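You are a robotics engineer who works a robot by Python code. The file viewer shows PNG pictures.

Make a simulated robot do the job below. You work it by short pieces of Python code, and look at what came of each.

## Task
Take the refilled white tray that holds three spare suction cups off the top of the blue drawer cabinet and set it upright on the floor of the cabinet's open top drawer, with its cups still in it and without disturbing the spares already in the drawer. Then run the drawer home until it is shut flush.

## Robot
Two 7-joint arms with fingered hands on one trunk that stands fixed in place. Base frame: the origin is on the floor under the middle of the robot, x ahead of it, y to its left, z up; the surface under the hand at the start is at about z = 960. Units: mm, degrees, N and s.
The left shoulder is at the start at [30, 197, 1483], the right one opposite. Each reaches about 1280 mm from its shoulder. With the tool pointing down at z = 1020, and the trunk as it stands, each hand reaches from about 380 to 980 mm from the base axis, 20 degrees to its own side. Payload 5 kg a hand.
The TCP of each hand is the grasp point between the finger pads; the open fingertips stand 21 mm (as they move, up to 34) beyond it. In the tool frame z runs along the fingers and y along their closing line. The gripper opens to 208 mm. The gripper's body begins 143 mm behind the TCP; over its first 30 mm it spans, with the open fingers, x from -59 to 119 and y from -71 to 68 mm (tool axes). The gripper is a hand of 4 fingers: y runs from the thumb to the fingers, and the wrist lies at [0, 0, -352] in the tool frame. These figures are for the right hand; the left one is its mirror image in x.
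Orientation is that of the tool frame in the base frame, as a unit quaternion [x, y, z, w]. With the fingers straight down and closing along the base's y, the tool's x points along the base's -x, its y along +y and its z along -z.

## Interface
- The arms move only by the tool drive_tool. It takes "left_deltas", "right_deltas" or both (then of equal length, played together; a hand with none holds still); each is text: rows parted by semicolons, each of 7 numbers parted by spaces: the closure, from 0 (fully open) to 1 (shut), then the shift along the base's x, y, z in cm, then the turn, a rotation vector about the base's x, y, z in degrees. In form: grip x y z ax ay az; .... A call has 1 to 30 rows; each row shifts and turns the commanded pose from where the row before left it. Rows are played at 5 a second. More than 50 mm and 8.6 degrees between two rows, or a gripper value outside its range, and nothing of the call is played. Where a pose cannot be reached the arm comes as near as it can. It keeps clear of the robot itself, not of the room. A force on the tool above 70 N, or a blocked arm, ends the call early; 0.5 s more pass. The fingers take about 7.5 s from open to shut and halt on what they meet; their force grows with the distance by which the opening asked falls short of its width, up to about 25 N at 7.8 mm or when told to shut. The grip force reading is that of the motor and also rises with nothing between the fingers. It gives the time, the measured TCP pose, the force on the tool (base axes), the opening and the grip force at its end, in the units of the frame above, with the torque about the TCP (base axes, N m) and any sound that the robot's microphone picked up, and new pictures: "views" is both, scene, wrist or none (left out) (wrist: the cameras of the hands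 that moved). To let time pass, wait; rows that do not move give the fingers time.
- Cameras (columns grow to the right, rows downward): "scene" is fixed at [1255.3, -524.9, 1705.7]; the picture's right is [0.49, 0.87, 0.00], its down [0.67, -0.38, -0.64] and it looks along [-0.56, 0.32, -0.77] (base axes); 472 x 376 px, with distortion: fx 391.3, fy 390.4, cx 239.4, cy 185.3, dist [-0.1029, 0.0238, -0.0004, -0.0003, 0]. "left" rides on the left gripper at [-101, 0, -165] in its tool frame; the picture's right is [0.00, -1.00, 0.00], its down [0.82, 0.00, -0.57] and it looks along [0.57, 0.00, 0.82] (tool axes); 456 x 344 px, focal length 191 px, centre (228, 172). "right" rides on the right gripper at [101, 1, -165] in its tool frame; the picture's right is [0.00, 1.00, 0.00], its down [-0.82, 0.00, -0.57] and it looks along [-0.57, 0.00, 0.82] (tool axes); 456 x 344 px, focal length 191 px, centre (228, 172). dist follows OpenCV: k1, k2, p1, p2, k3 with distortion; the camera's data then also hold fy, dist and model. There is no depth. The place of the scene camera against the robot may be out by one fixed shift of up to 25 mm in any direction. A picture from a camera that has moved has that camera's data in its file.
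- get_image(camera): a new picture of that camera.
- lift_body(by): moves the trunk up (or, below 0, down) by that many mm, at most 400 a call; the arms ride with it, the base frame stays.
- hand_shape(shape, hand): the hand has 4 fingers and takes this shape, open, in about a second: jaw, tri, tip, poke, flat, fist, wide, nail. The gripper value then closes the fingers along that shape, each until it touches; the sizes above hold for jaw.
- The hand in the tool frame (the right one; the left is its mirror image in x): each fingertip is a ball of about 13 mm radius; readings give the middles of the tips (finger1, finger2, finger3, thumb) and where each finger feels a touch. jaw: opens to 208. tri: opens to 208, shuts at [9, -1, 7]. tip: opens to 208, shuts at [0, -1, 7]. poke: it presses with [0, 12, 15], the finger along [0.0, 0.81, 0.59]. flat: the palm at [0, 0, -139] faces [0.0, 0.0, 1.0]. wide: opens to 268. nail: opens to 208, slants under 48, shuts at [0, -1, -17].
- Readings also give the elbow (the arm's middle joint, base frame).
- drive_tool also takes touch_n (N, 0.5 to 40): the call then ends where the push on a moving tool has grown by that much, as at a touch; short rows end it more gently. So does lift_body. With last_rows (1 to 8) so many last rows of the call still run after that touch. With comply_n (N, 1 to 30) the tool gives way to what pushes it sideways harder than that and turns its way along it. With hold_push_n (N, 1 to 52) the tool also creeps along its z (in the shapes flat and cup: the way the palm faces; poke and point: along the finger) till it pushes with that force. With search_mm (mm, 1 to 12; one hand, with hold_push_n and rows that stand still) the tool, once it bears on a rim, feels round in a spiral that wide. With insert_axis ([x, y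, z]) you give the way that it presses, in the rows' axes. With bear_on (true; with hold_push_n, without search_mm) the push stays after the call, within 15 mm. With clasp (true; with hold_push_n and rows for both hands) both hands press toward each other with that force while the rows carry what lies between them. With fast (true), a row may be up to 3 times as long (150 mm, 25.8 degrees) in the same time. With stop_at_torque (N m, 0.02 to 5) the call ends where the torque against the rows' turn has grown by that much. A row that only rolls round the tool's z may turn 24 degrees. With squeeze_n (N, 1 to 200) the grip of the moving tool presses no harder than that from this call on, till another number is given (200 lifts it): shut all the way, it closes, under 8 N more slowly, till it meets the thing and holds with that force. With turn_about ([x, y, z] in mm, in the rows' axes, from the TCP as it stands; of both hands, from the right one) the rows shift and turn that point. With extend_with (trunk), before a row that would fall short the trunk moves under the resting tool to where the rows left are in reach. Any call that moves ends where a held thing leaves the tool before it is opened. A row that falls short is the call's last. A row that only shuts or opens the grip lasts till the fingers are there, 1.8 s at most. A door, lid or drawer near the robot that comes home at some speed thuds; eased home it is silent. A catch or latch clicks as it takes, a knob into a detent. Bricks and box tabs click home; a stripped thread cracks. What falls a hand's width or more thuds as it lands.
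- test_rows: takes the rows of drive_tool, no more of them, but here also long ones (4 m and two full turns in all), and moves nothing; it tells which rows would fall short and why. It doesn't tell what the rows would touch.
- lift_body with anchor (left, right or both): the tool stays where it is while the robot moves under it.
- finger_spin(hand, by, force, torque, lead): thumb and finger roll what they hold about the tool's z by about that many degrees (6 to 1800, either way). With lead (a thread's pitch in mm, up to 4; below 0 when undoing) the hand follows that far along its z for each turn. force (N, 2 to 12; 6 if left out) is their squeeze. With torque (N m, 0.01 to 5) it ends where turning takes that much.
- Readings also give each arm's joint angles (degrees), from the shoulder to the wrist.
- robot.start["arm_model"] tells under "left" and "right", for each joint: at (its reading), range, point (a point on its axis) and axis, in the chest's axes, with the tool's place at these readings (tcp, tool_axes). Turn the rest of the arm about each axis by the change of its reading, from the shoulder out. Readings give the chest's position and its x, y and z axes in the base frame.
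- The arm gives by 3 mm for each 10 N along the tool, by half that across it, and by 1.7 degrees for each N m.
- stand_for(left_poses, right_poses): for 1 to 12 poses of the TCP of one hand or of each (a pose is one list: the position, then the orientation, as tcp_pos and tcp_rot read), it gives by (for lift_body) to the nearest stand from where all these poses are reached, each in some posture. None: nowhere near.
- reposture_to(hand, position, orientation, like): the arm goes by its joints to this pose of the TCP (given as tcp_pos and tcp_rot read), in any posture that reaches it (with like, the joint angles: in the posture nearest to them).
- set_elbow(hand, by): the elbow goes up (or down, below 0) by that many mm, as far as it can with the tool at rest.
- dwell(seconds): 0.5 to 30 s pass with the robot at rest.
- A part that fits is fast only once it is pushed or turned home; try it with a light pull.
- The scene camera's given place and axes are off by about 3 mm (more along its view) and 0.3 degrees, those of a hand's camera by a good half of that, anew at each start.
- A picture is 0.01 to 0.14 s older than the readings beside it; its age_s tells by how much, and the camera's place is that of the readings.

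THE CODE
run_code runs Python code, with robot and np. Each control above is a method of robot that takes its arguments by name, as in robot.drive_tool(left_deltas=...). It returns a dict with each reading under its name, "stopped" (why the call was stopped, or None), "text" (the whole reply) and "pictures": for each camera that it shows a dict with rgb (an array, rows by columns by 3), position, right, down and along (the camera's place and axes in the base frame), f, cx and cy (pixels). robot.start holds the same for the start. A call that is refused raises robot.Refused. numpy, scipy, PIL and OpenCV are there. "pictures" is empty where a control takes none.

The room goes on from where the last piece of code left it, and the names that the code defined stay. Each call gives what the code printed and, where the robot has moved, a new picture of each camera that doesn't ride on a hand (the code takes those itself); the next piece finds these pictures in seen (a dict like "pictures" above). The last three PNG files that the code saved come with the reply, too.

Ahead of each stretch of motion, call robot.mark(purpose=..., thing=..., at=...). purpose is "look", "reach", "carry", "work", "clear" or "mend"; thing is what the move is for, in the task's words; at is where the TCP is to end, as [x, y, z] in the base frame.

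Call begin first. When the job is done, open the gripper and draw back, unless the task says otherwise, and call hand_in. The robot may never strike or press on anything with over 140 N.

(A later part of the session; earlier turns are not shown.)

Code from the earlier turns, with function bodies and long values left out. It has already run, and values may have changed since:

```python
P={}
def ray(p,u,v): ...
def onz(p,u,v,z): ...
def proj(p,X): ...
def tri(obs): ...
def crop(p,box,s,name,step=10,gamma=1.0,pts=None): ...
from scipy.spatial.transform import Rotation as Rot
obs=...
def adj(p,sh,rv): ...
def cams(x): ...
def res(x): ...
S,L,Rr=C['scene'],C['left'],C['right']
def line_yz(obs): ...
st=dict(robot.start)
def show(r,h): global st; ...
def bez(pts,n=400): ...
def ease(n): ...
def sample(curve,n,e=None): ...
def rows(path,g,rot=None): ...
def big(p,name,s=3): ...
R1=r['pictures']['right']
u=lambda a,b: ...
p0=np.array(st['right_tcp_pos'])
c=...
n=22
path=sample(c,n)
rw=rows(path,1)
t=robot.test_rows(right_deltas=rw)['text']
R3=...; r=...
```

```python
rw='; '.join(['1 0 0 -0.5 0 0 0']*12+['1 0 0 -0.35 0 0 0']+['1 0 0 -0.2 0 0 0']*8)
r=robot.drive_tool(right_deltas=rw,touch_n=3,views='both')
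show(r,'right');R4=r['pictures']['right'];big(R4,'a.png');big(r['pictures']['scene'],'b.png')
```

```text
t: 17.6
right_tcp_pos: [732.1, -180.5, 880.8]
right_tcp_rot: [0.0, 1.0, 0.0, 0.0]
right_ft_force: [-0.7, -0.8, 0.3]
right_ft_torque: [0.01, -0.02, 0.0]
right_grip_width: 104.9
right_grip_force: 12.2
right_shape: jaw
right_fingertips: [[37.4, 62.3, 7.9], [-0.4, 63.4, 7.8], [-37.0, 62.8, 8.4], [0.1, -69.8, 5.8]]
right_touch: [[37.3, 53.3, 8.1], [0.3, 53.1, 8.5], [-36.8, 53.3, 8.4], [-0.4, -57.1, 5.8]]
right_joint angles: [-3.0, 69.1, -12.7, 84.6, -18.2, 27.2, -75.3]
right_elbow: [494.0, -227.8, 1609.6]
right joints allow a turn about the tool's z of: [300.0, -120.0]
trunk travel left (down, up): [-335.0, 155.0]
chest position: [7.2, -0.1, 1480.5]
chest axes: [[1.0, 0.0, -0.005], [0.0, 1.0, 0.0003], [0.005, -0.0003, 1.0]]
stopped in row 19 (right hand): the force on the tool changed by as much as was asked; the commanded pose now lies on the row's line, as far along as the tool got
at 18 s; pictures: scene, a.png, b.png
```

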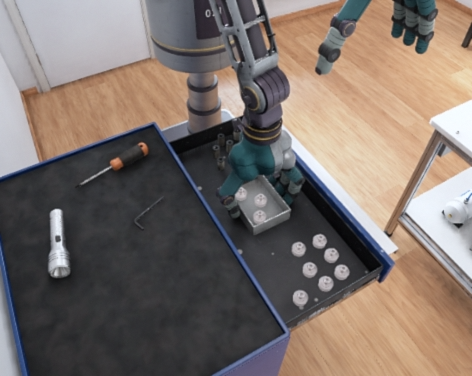

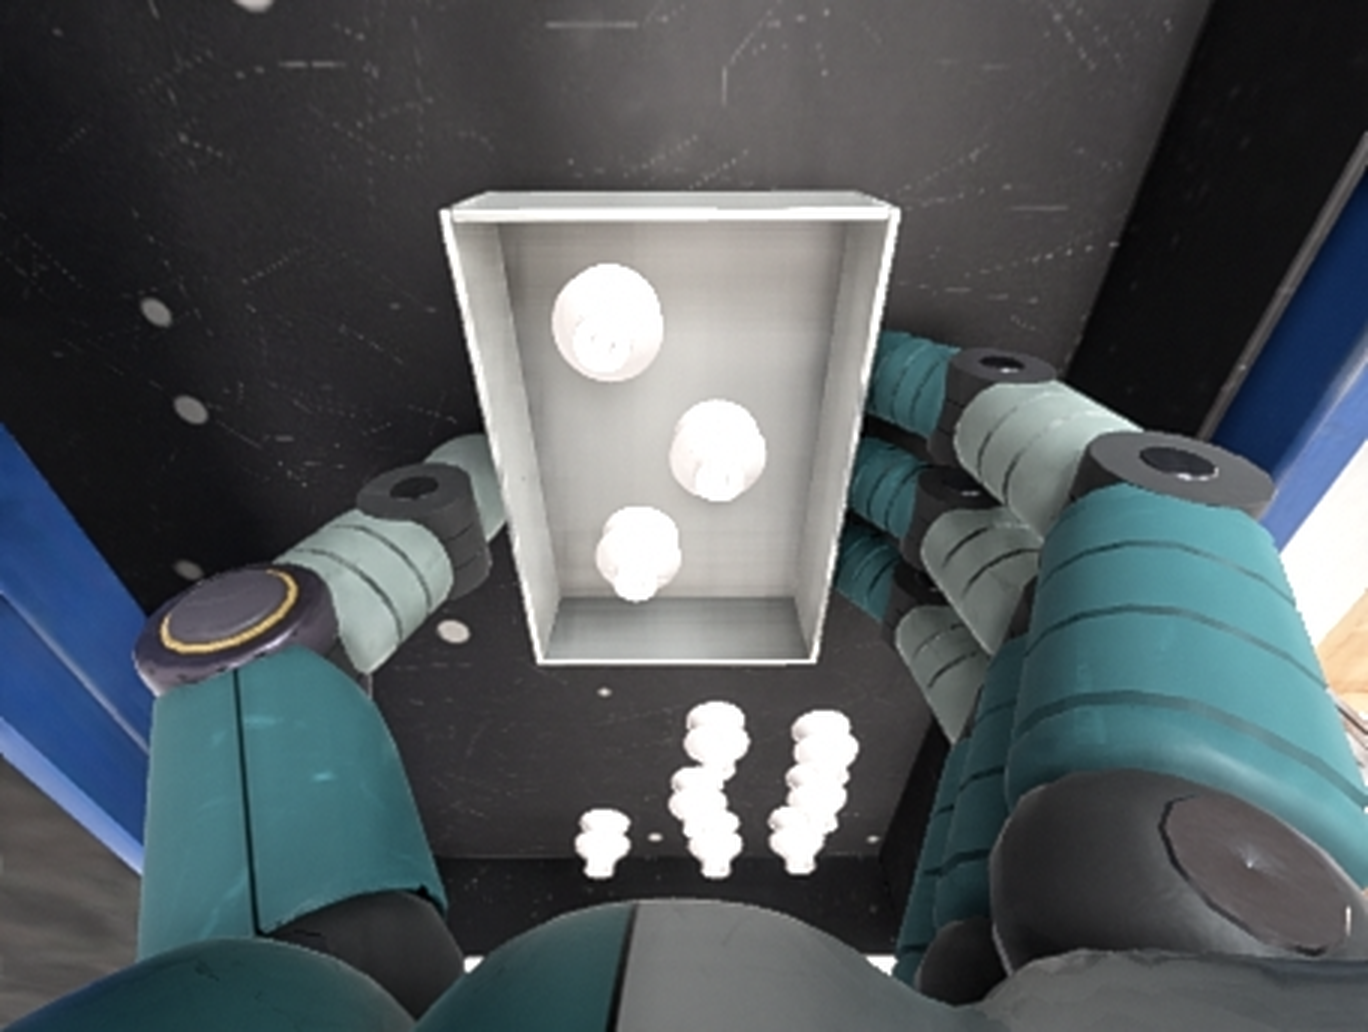

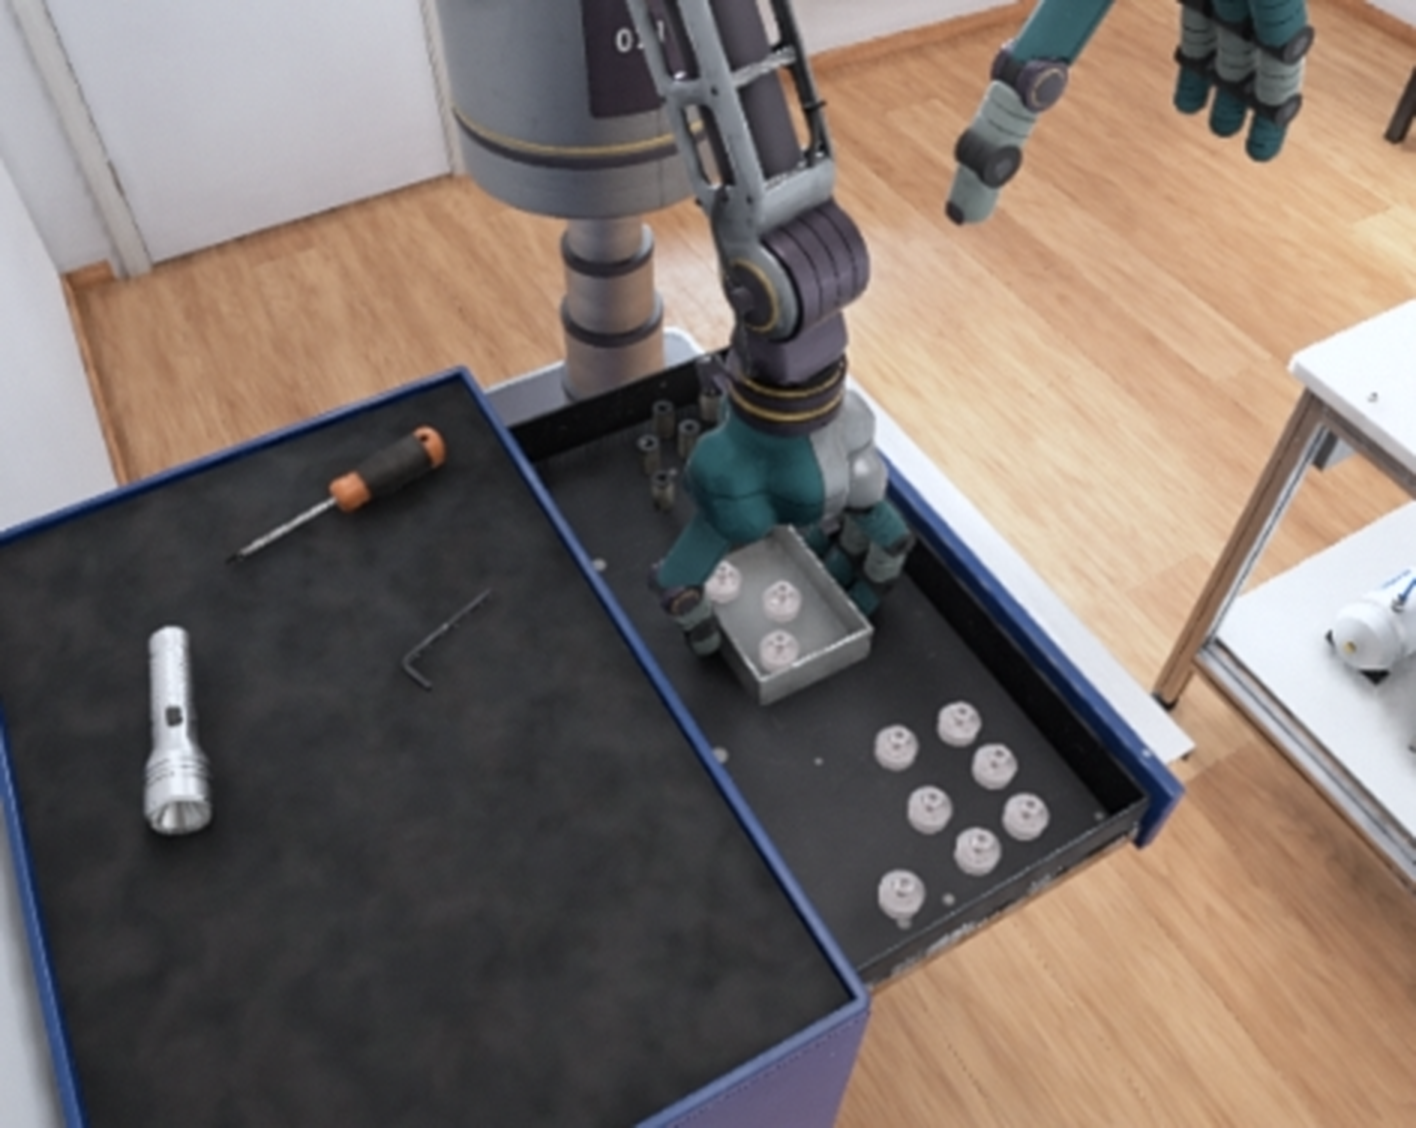

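```python
robot.mark(purpose='clear',thing='white tray',at=[660,-420,1120])
r=robot.drive_tool(right_deltas='0.36 0 0 0 0 0 0')
show(r,'right')
if r['right_grip_width']>126:
    p0=np.array(st['right_tcp_pos'])
    c=np.vstack([bez([p0,p0+[0,0,60]]),bez([p0+[0,0,60],p0+[0,0,200],[710,-260,1110],[660,-420,1120]])])
    path=sample(c,14)
    r=robot.drive_tool(right_deltas=rows(path,0.36),views='both')
    show(r,'both');R5=r['pictures']['right'];big(R5,'a.png');big(r['pictures']['scene'],'b.png')
    L5=robot.get_image(camera='left')['pictures']['left'];big(L5,'c.png')
```

```text
t: 19.1
right_tcp_pos: [732.1, -180.6, 881.0]
right_tcp_rot: [0.0, 1.0, 0.001, 0.0]
right_ft_force: [-0.2, 0.5, 0.1]
right_mean force: [-0.18, -0.03, -0.18]
right_ft_torque: [0.04, -0.01, 0.02]
right_grip_width: 129.3
right_grip_force: 0.2
right_shape: jaw
right_fingertips: [[36.5, 78.3, 8.2], [-0.2, 79.7, 8.4], [-37.1, 79.0, 8.3], [-0.4, -82.2, 6.0]]
right_joint angles: [-2.9, 69.1, -12.6, 84.6, -18.2, 27.2, -75.4]
right_elbow: [490.6, -228.2, 1614.9]
right joints allow a turn about the tool's z of: [300.0, -120.0]
trunk travel left (down, up): [-335.0, 155.0]
chest position: [7.1, -0.2, 1480.6]
chest axes: [[1.0, 0.0, -0.0049], [0.0, 1.0, 0.0003], [0.0049, -0.0003, 1.0]]
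t: 23.0
left_tcp_pos: [754.6, 61.0, 1263.9]
left_tcp_rot: [0.0, 1.0, 0.001, -0.001]
left_ft_force: [0.1, -0.3, -0.1]
left_ft_torque: [0.0, 0.01, 0.01]
left_grip_width: 207.9
left_grip_force: 0.0
left_shape: jaw
left_fingertips: [[-36.5, 117.8, 8.0], [0.0, 116.7, 8.1], [37.0, 117.1, 8.7], [-1.0, -119.4, 6.0]]
left_joint angles: [-19.4, 44.1, -9.1, 83.3, -15.7, 58.3, 111.5]
left_elbow: [374.9, 197.9, 1816.6]
right_tcp_pos: [659.9, -420.8, 1118.7]
right_tcp_rot: [0.0, 1.0, 0.001, 0.0]
right_ft_force: [0.3, 0.4, 0.4]
right_ft_torque: [0.0, 0.0, 0.01]
right_grip_width: 129.4
right_grip_force: 0.1
right_shape: jaw
right_fingertips: [[36.5, 78.3, 8.2], [-0.2, 79.7, 8.4], [-37.1, 79.0, 8.3], [-0.4, -82.2, 6.0]]
right_joint angles: [10.6, 37.2, -11.0, 99.1, -19.6, 39.0, -94.3]
right_elbow: [347.7, -383.2, 1793.4]
right joints allow a turn about the tool's z of: [330.0, -100.0]
trunk travel left (down, up): [-335.0, 155.0]
chest position: [6.3, -3.1, 1481.0]
chest axes: [[1.0, -0.0001, -0.0044], [0.0001, 1.0, 0.0013], [0.0044, -0.0013, 1.0]]
at 23 s; pictures: scene, a.png, b.png, c.png
```

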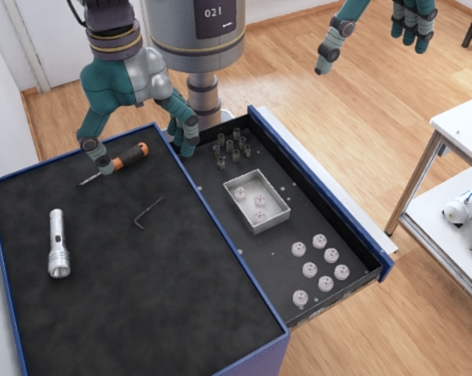

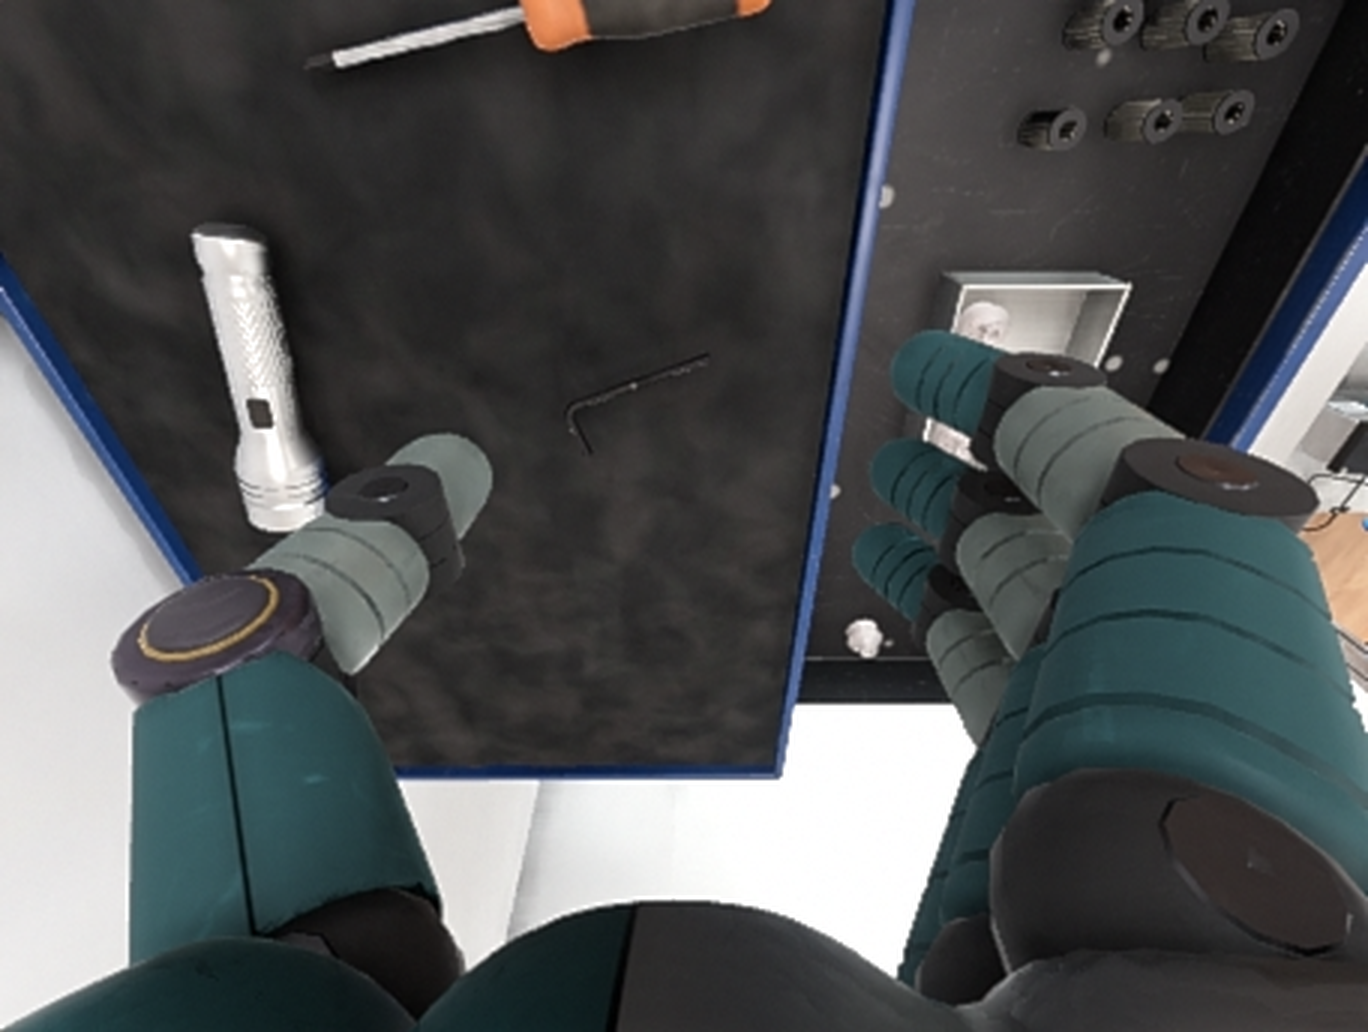

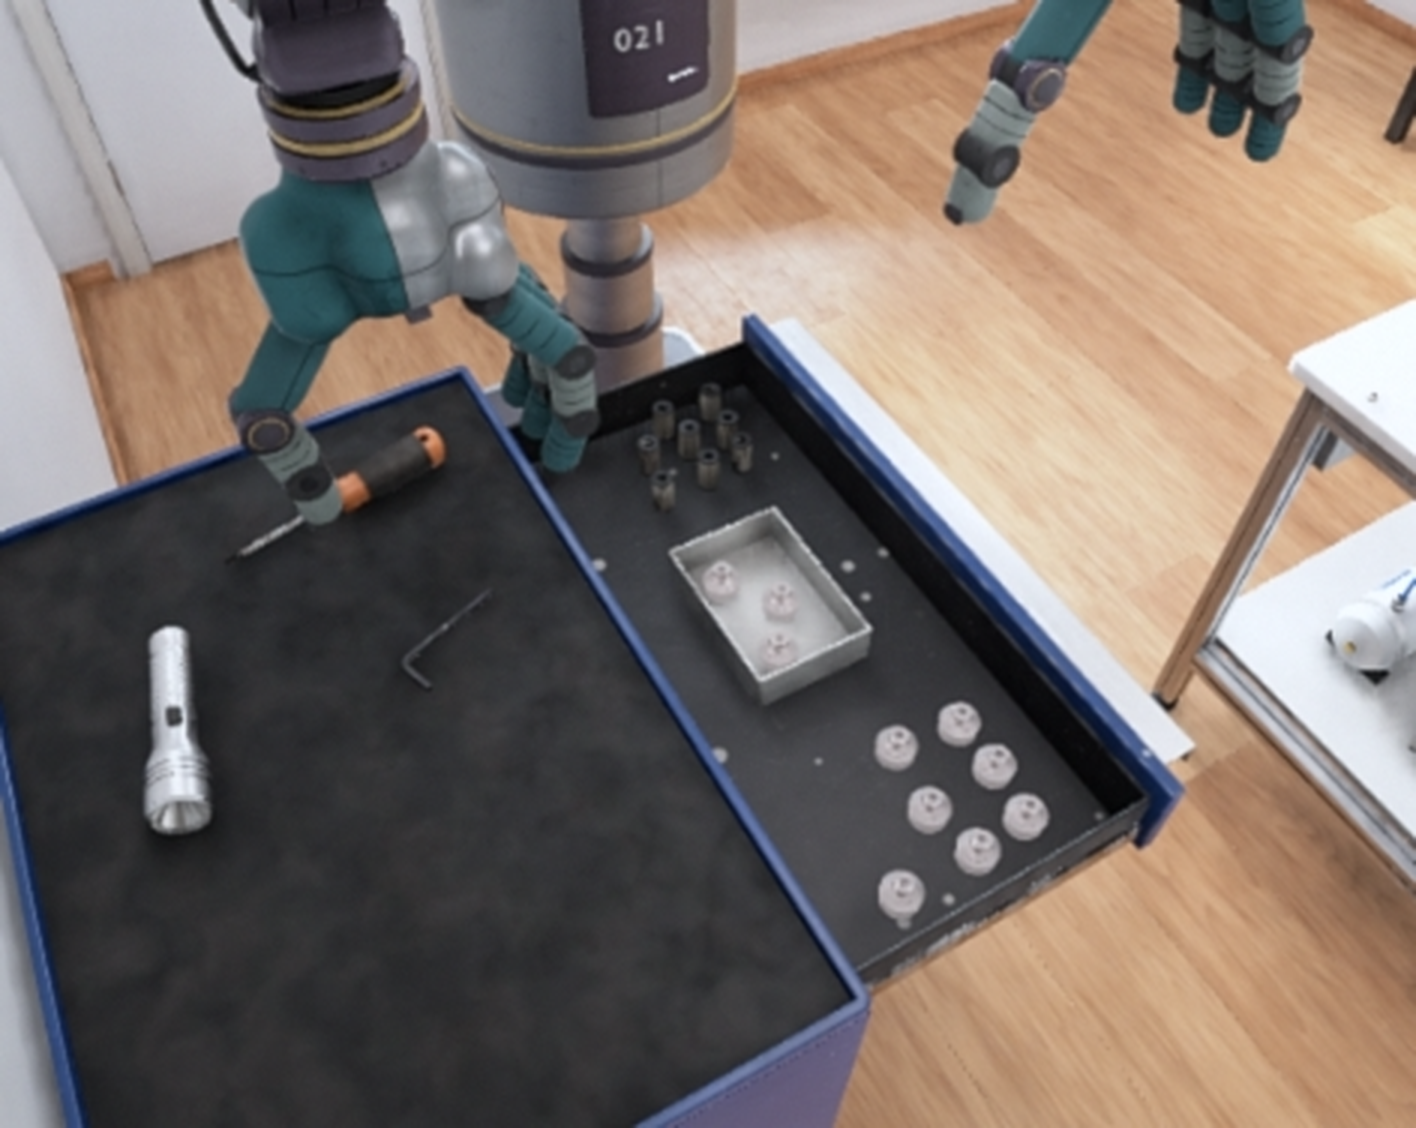

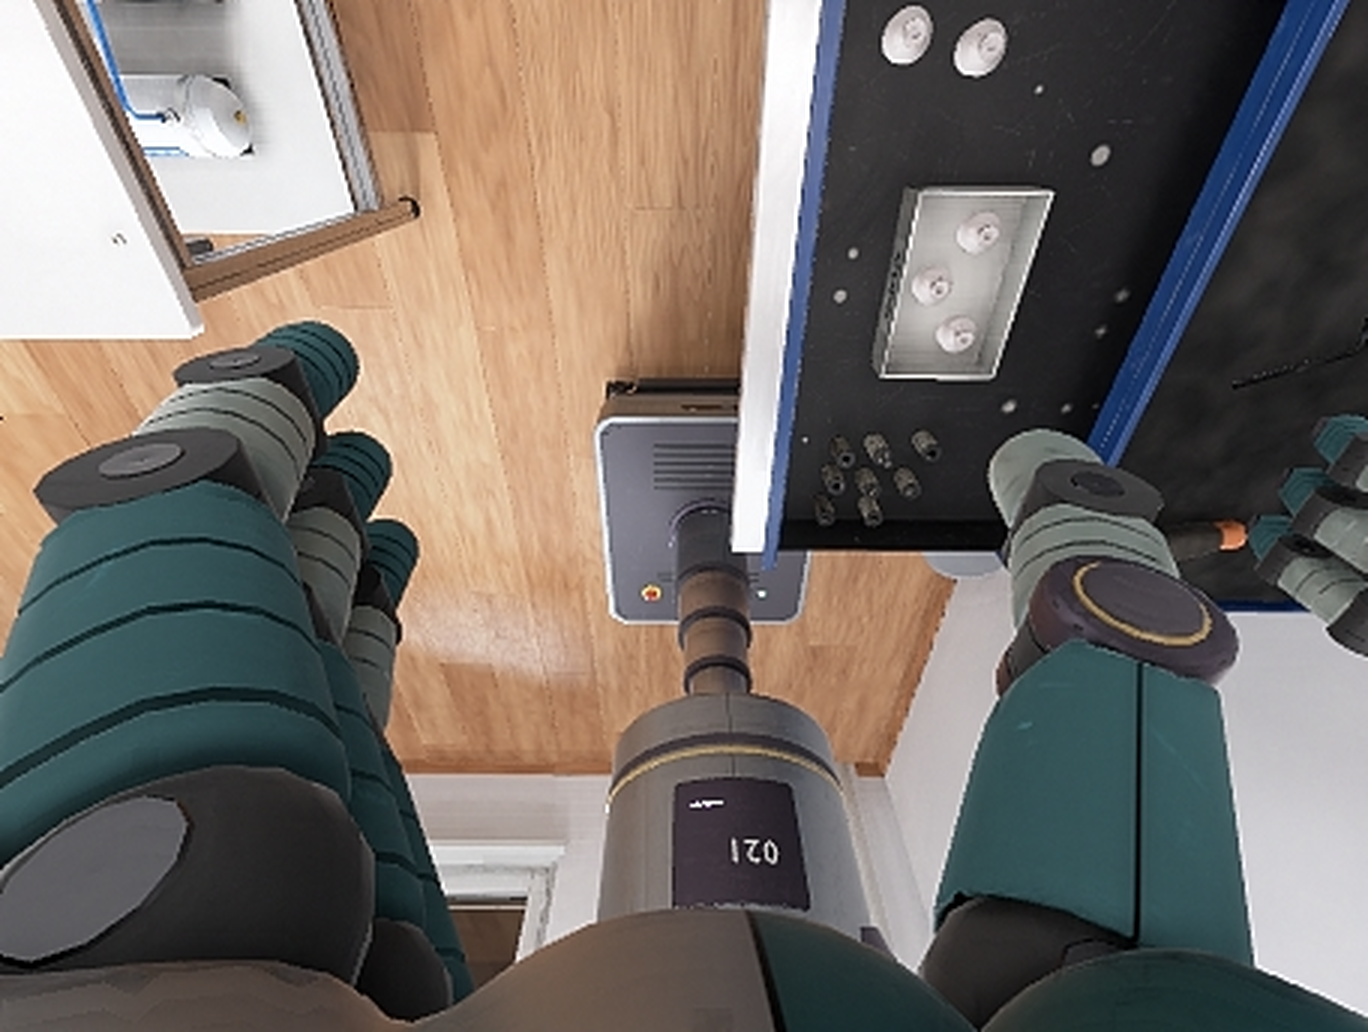

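```python
p0=np.array(st['left_tcp_pos']);p1=np.array([755,60,930])
n=22
path=sample(bez([p0,p1]),n)
rot=np.outer(np.diff(ease(n)),[-50,0,0])
rw=rows(path,1,rot)
t=robot.test_rows(left_deltas=rw+'; 1 0 -12 0 0 0 0'*3)['text'];print(t)
if t.startswith('every row'):
    robot.mark(purpose='reach',thing='top drawer',at=[755,20,928])
    r=robot.drive_tool(left_deltas=rw,views='both')
    show(r,'left');L6=r['pictures']['left'];big(L6,'a.png');big(r['pictures']['scene'],'b.png')
```

```text
every row is in reach
left fingertips at the last pose, as now bent (base frame): [[792.0, -230.0, 837.0], [755.0, -230.0, 837.0], [718.0, -230.0, 837.0], [754.0, -381.0, 1020.0]]
t: 28.6
left_tcp_pos: [754.1, 60.8, 932.6]
left_tcp_rot: [0.001, 0.907, -0.421, 0.0]
left_ft_force: [0.2, 0.5, -0.3]
left_ft_torque: [0.01, 0.0, 0.01]
left_grip_width: 64.2
left_grip_force: 0.1
left_shape: jaw
left_fingertips: [[-36.6, 41.3, 8.8], [0.2, 40.9, 8.8], [36.7, 41.2, 8.7], [-0.8, -53.1, 5.1]]
left_joint angles: [30.9, 76.8, 22.2, 71.3, 7.8, 45.6, 60.5]
left_elbow: [444.1, 436.8, 1467.5]
left joints allow a turn about the tool's z of: [270.0, -130.0]
trunk travel left (down, up): [-335.0, 155.0]
chest position: [6.8, -0.9, 1481.0]
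chest axes: [[1.0, 0.0, -0.0045], [0.0, 1.0, 0.0003], [0.0045, -0.0003, 1.0]]
at 30 s; pictures: scene, a.png, b.png
```

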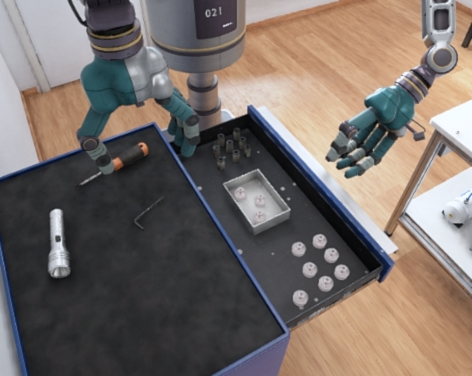

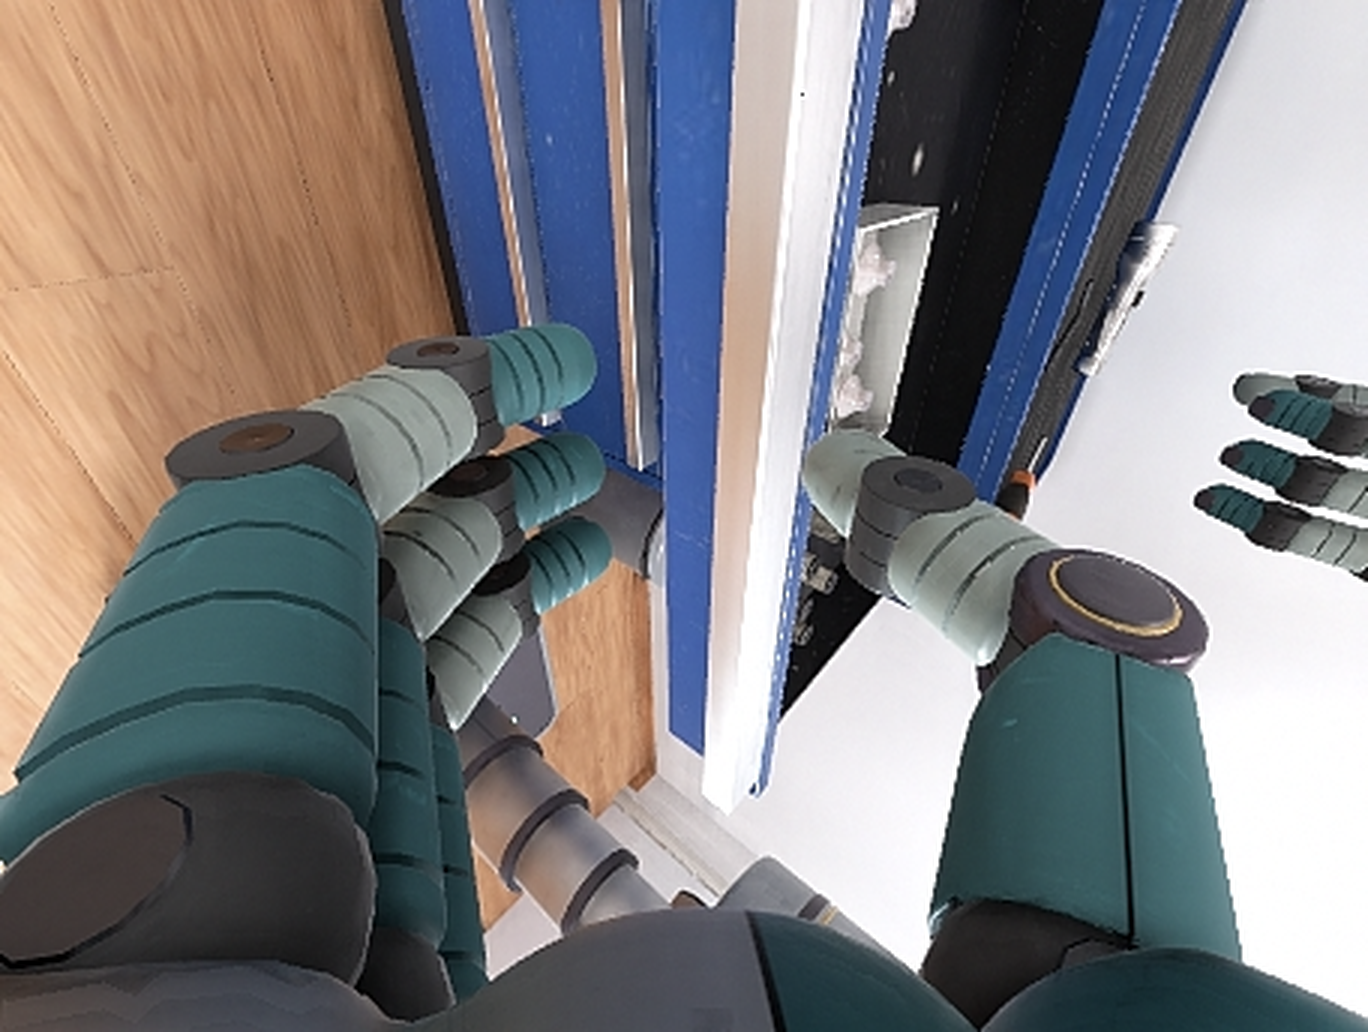

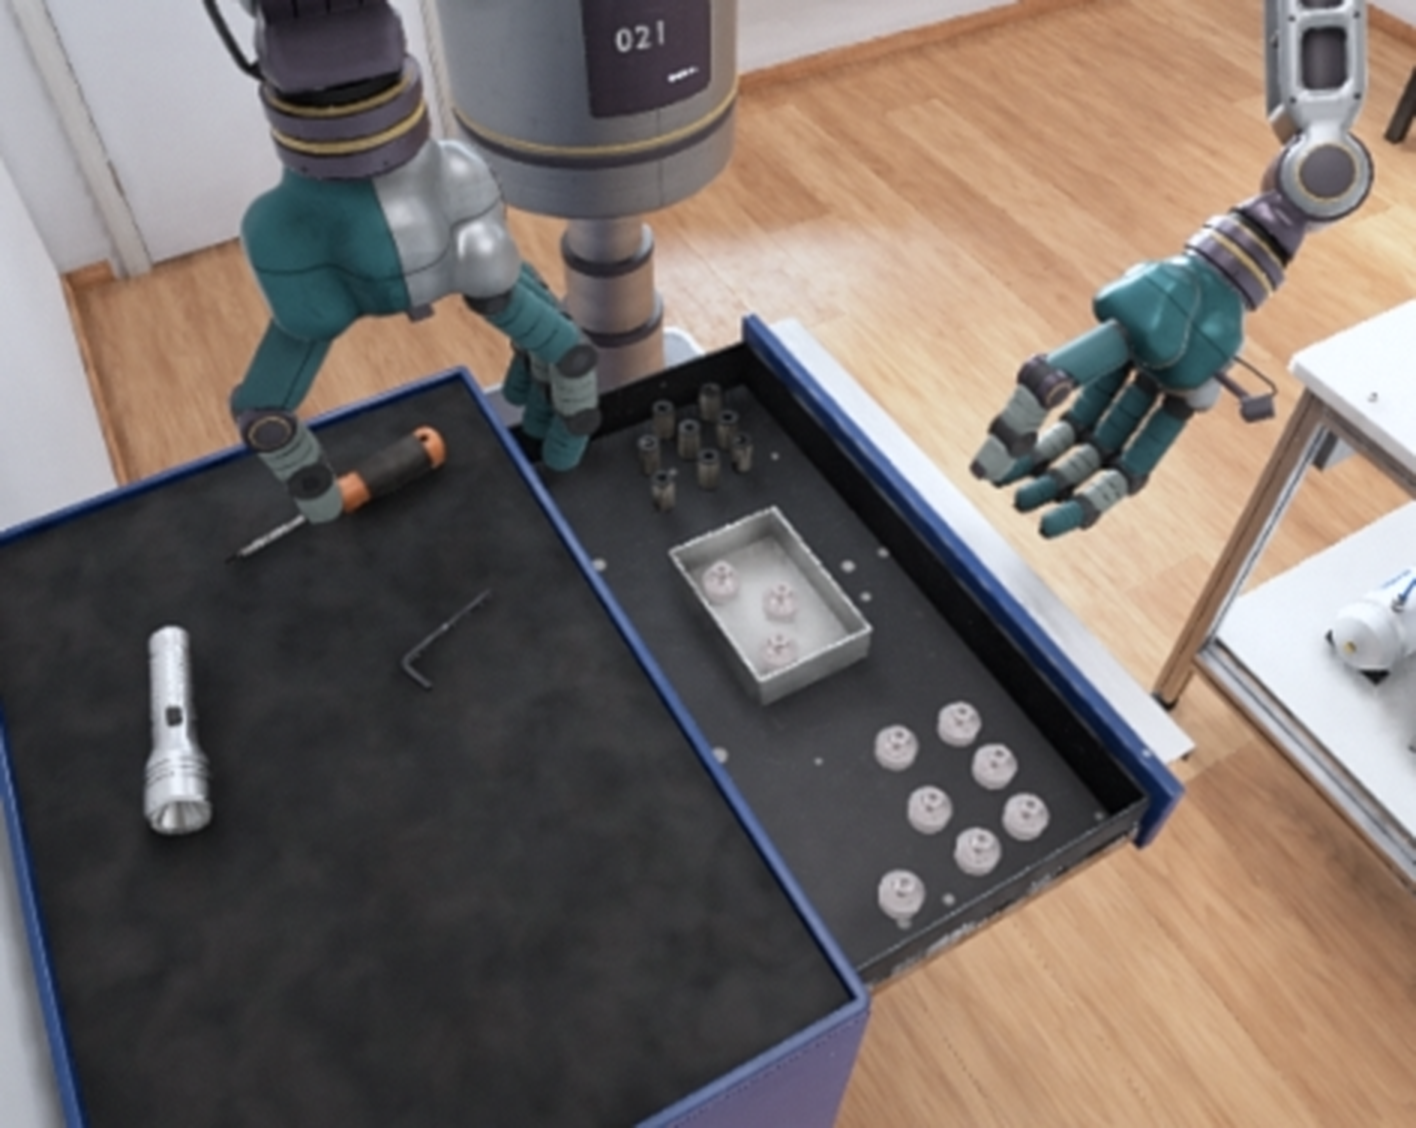

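```python
L7=robot.get_image(camera='left')['pictures']['left'];big(L7,'a.png')
def ony(p,u_,v_,y):
    o,d=ray(p,u_,v_);return (o+d*(y-o[1])/d[1]).round(1)
print('handle top edge',line_yz([(L,255.8,0),(L,243.4,183.5),(L6,*u(800,0)),(L6,*u(747,560))]))
for a in [(800,0),(747,560),(736,0),(712,600),(702,790)]: print(a,ony(L6,*u(*a),6))
for a in [(657,0),(668,720),(868,0)]: print('front',a,ony(L6,*u(*a),-28))
for a in [(1106,0),(965,440),(1150,0),(1175,0)]: print('rail',a,ony(L6,*u(*a),-330))
print('rail bottom',line_yz([(L,428,0),(L,361,148),(L6,*u(1106,0)),(L6,*u(965,440)),(R3,*u(77,0)),(R3,*u(310,525))]))
print('rail mid',line_yz([(L,437.5,0),(L,366.5,151),(L6,*u(1150,0)),(R3,*u(30,0)),(R3,*u(275,540))]))
print('lip top',line_yz([(L,444,0),(L,368.5,154),(L6,*u(1175,0)),(R3,*u(0,128)),(R3,*u(243,563))]))
print('lower handle end',tri([(L6,*u(640,468))]*1+[(L6,*u(640,468.1))])) if 0 else None
o,d=ray(L6,*u(641,468));print('lower handle end at x=459',o+d*(459-o[0])/d[0])
o,d=ray(L6,*u(730,812));print('top handle end at x=459',o+d*(459-o[0])/d[0])
Rl=Rot.from_quat(st['left_tcp_rot']).as_matrix()
print(Rl@[0,13,8],Rl@[0,-15,6])
print(robot.test_rows(left_deltas='1 0 0 0 0 0 0')['text'])
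```

```text
handle top edge (array([  6.6, 925.9]), array([-0.8,  0.8, -0.8,  0.8]))
(800, 0) [882.4   6.  926.4]
(747, 560) [682.9   6.  924.6]
(736, 0) [884.1   6.  904.6]
(712, 600) [645.1   6.  904.9]
(702, 790) [458.    6.  903.1]
front (657, 0) [892.2 -28.  842.3]
front (668, 720) [446.4 -28.  840. ]
front (868, 0) [885.4 -28.  929.7]
rail (1106, 0) [ 914.6 -330.   934.2]
rail (965, 440) [ 617.8 -330.   933.2]
rail (1150, 0) [ 912.8 -330.   957.2]
rail (1175, 0) [ 911.8 -330.   969.6]
rail bottom (array([-326.1,  934.5]), array([-0.4,  0. , -0.5,  0.5,  1.2, -0.8]))
rail mid (array([-322.6,  958.2]), array([-2.4, -3.2, -0.2,  5.5,  0.2]))
lip top (array([-326.2,  969.9]), array([-1.1, -0.1, -0.2,  1.1,  0.2]))
lower handle end at x=459 [ 459.         -298.23105877  551.19022548]
top handle end at x=459 [459.           6.24683693 928.27817551]
[  0.01684784   2.28098763 -15.09293913] [ -0.03226552 -14.26482387   7.58378263]
every row is in reach
left fingertips at the last pose, as now bent (base frame): [[791.0, 61.0, 917.0], [754.0, 61.0, 917.0], [717.0, 61.0, 917.0], [754.0, 42.0, 945.0]]
at 31 s; pictures: scene, a.png
```

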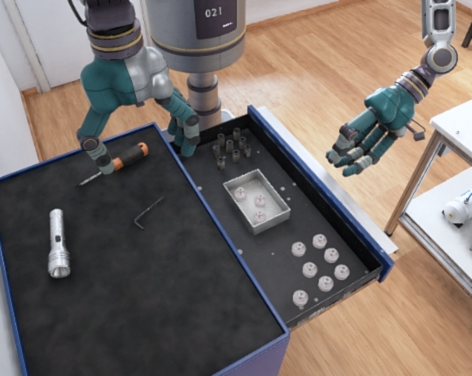

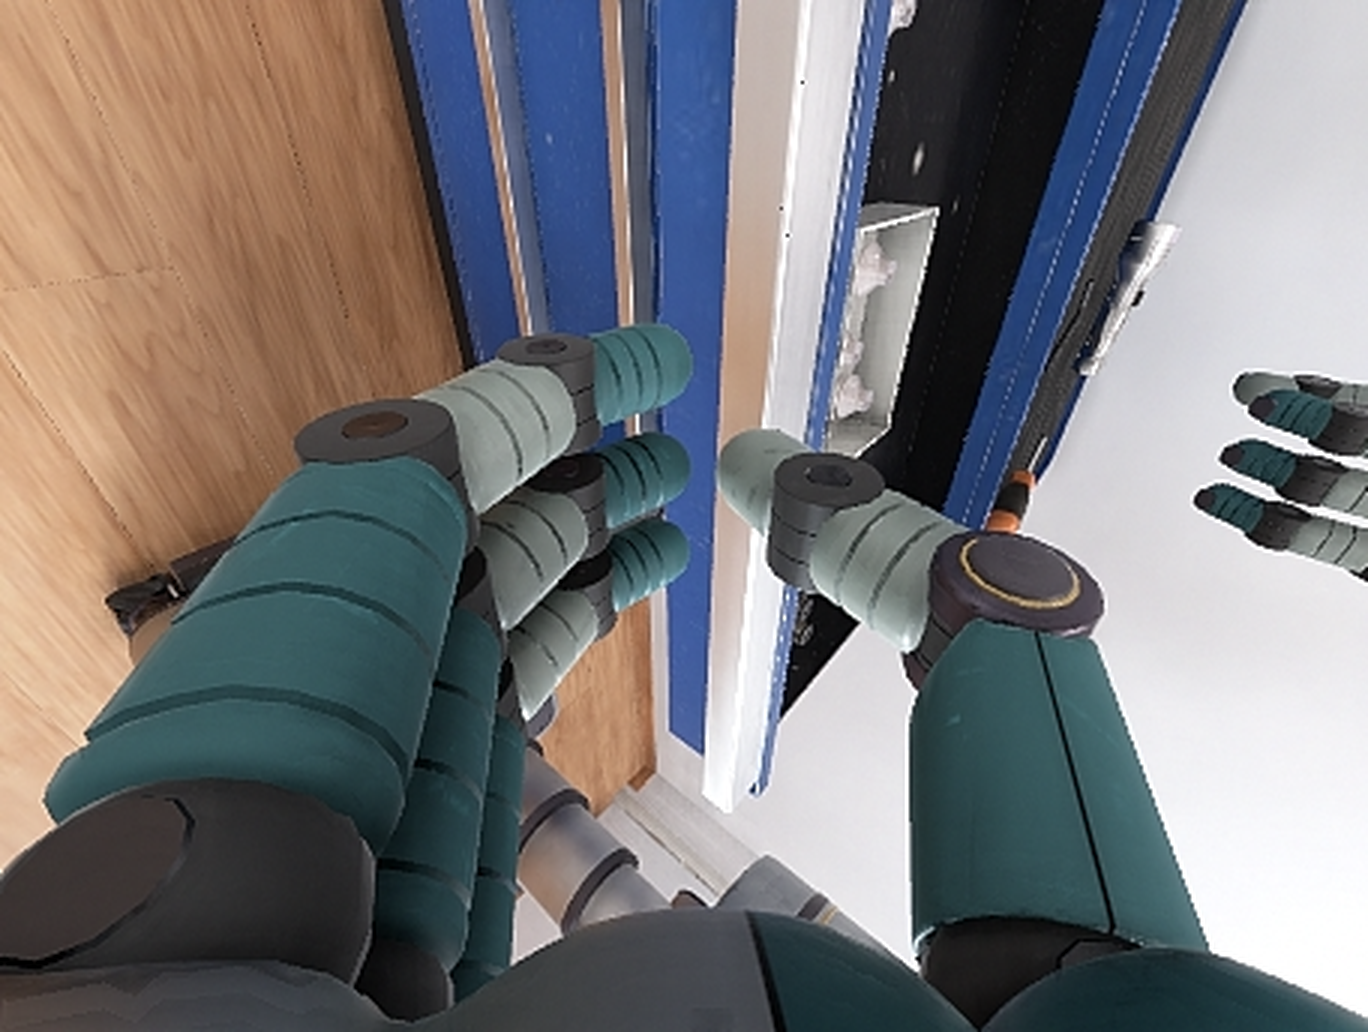

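```python
n=8
path=sample(bez([[0,0,0],[0,-43,-1]]),n)
rot=np.outer(np.r_[np.diff(ease(6)),0,0],[-12,0,0])
rw=rows(path,1,rot)
t=robot.test_rows(left_deltas=rw+'; 1 0 -10.5 0 0 0 0'*3)['text'];print(t)
if t.startswith('every row'):
    r=robot.drive_tool(left_deltas=rw,views='both')
    show(r,'left');L8=r['pictures']['left'];big(L8,'a.png');big(r['pictures']['scene'],'b.png')
    def tips(h='left'):
        R=Rot.from_quat(st[h+'_tcp_rot']).as_matrix();return (np.array(st[h+'_fingertips'])@R.T+st[h+'_tcp_pos']).round(1)
    print(tips())
```

```text
every row is in reach
left fingertips at the last pose, as now bent (base frame): [[791.0, -300.0, 917.0], [754.0, -300.0, 917.0], [717.0, -300.0, 917.0], [754.0, -313.0, 947.0]]
t: 32.6
left_tcp_pos: [755.0, 20.1, 931.2]
left_tcp_rot: [0.0, 0.859, -0.513, -0.002]
left_ft_force: [-0.3, 4.6, -0.6]
left_ft_torque: [0.08, -0.02, 0.0]
left_grip_width: 0.0
left_grip_force: 5.1
left_shape: jaw
left_fingertips: [[-37.0, 6.7, 8.0], [0.2, 9.9, 8.8], [36.8, 6.8, 7.7], [-0.2, -13.8, 5.8]]
left_touch: [[-38.3, 4.2, 23.0], -, [35.1, 4.3, 23.5], -]
left_joint angles: [34.8, 85.4, 28.6, 64.0, 9.9, 52.7, 55.5]
left_elbow: [434.3, 441.9, 1395.5]
left joints allow a turn about the tool's z of: [260.0, -140.0]
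trunk travel left (down, up): [-335.0, 155.0]
chest position: [6.4, -0.8, 1481.9]
chest axes: [[1.0, 0.0001, -0.0046], [-0.0001, 1.0, 0.0001], [0.0046, -0.0001, 1.0]]
[[792.   16.2 921.4]
 [754.7  17.  918.3]
 [718.2  16.6 921.7]
 [755.2   8.4 940.6]]
at 33 s; pictures: scene, a.png, b.png
```

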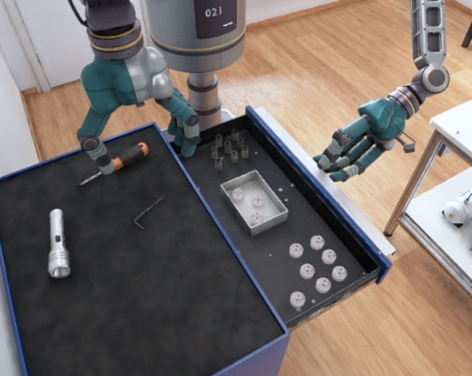

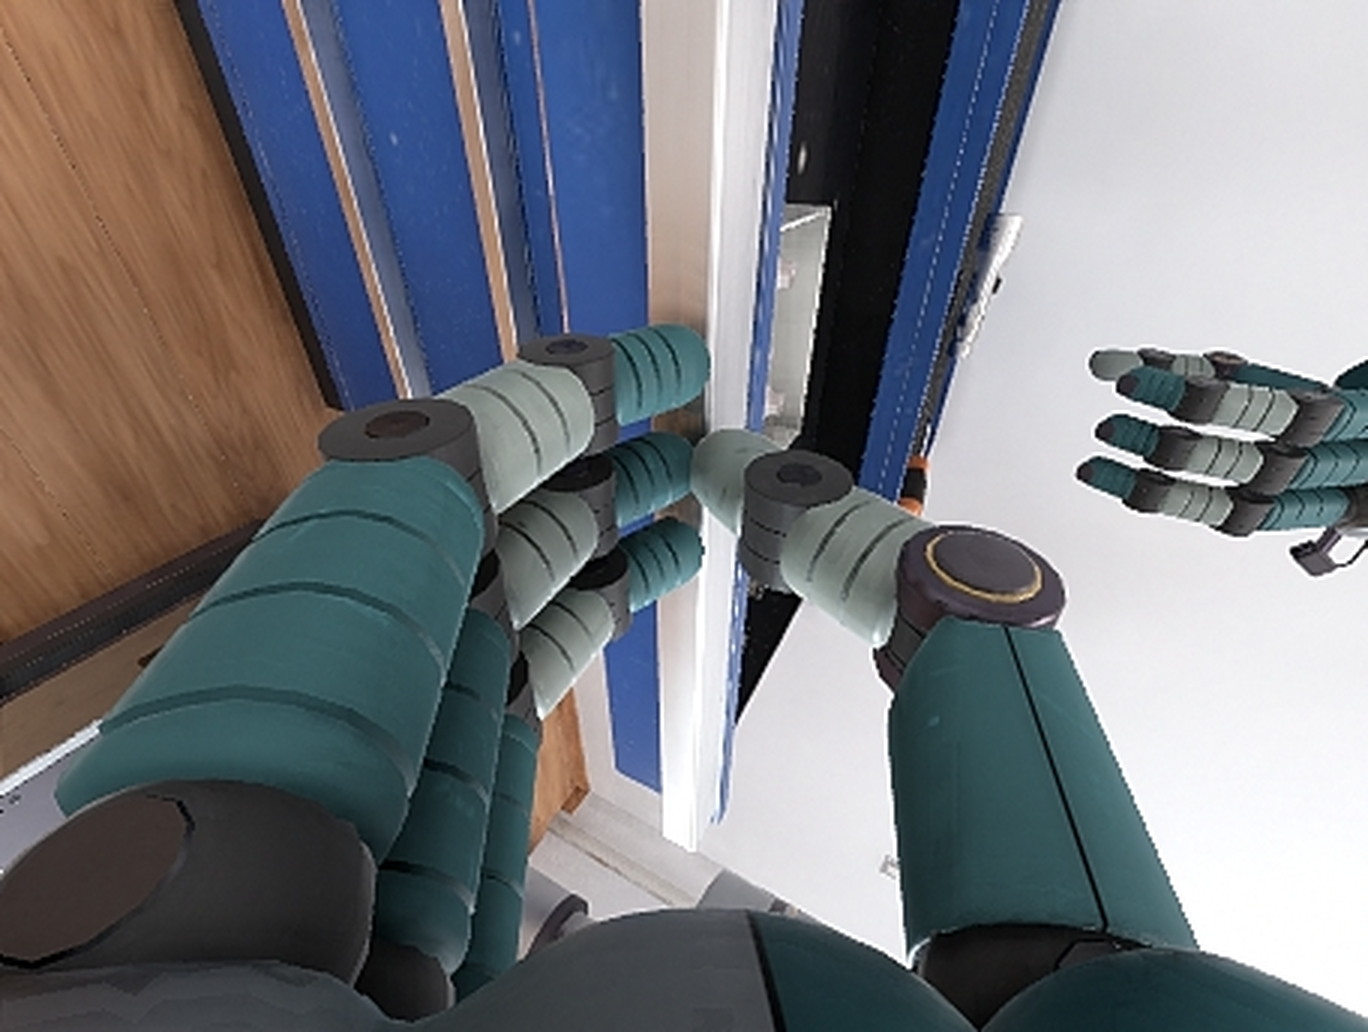

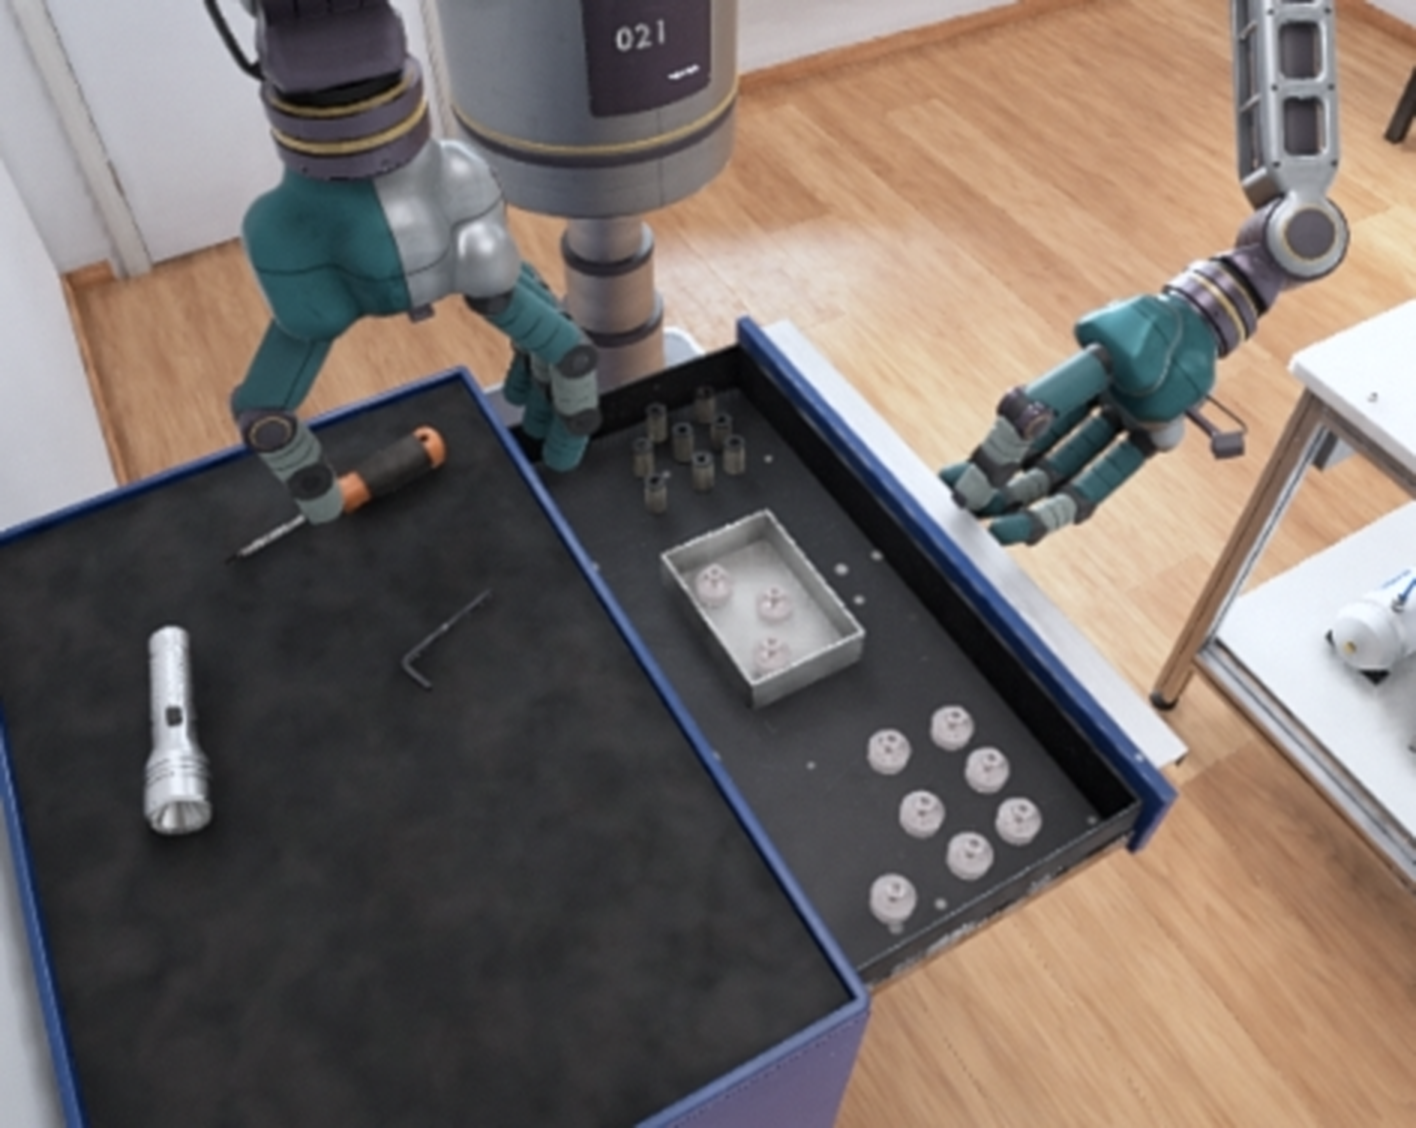

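```python
robot.mark(purpose='work',thing='top drawer',at=[755,-278,930])
path=sample(bez([[0,0,0],[0,-265,-1]]),22)
r=robot.drive_tool(left_deltas=rows(path,1),views='both')
show(r,'left');L9=r['pictures']['left'];big(L9,'a.png');S9=r['pictures']['scene'];big(S9,'b.png');print(tips())
```

```text
t: 37.4
left_tcp_pos: [754.7, -246.0, 929.0]
left_tcp_rot: [0.001, 0.858, -0.513, -0.003]
left_ft_force: [-1.8, 4.5, 3.6]
left_ft_torque: [0.01, 0.02, -0.03]
left_grip_width: 0.0
left_grip_force: 4.9
left_shape: jaw
left_fingertips: [[-37.1, 5.4, 8.4], [-0.3, 8.8, 8.7], [37.0, 5.3, 7.7], [0.1, -15.3, 5.6]]
left_touch: [[-40.1, 2.4, 22.7], -, [34.7, 2.0, 23.4], -]
left_joint angles: [18.3, 93.8, 31.6, 63.7, 13.7, 36.5, 61.2]
left_elbow: [488.0, 292.2, 1373.6]
left joints allow a turn about the tool's z of: [270.0, -130.0]
trunk travel left (down, up): [-335.0, 155.0]
chest position: [5.4, -0.9, 1481.5]
chest axes: [[1.0, 0.0, -0.0043], [0.0, 1.0, 0.0008], [0.0043, -0.0008, 1.0]]
[[ 791.7 -251.   920.1]
 [ 754.9 -249.5  917.1]
 [ 717.6 -250.1  920.8]
 [ 754.6 -258.2  939.8]]
at 37 s; pictures: scene, a.png, b.png
```

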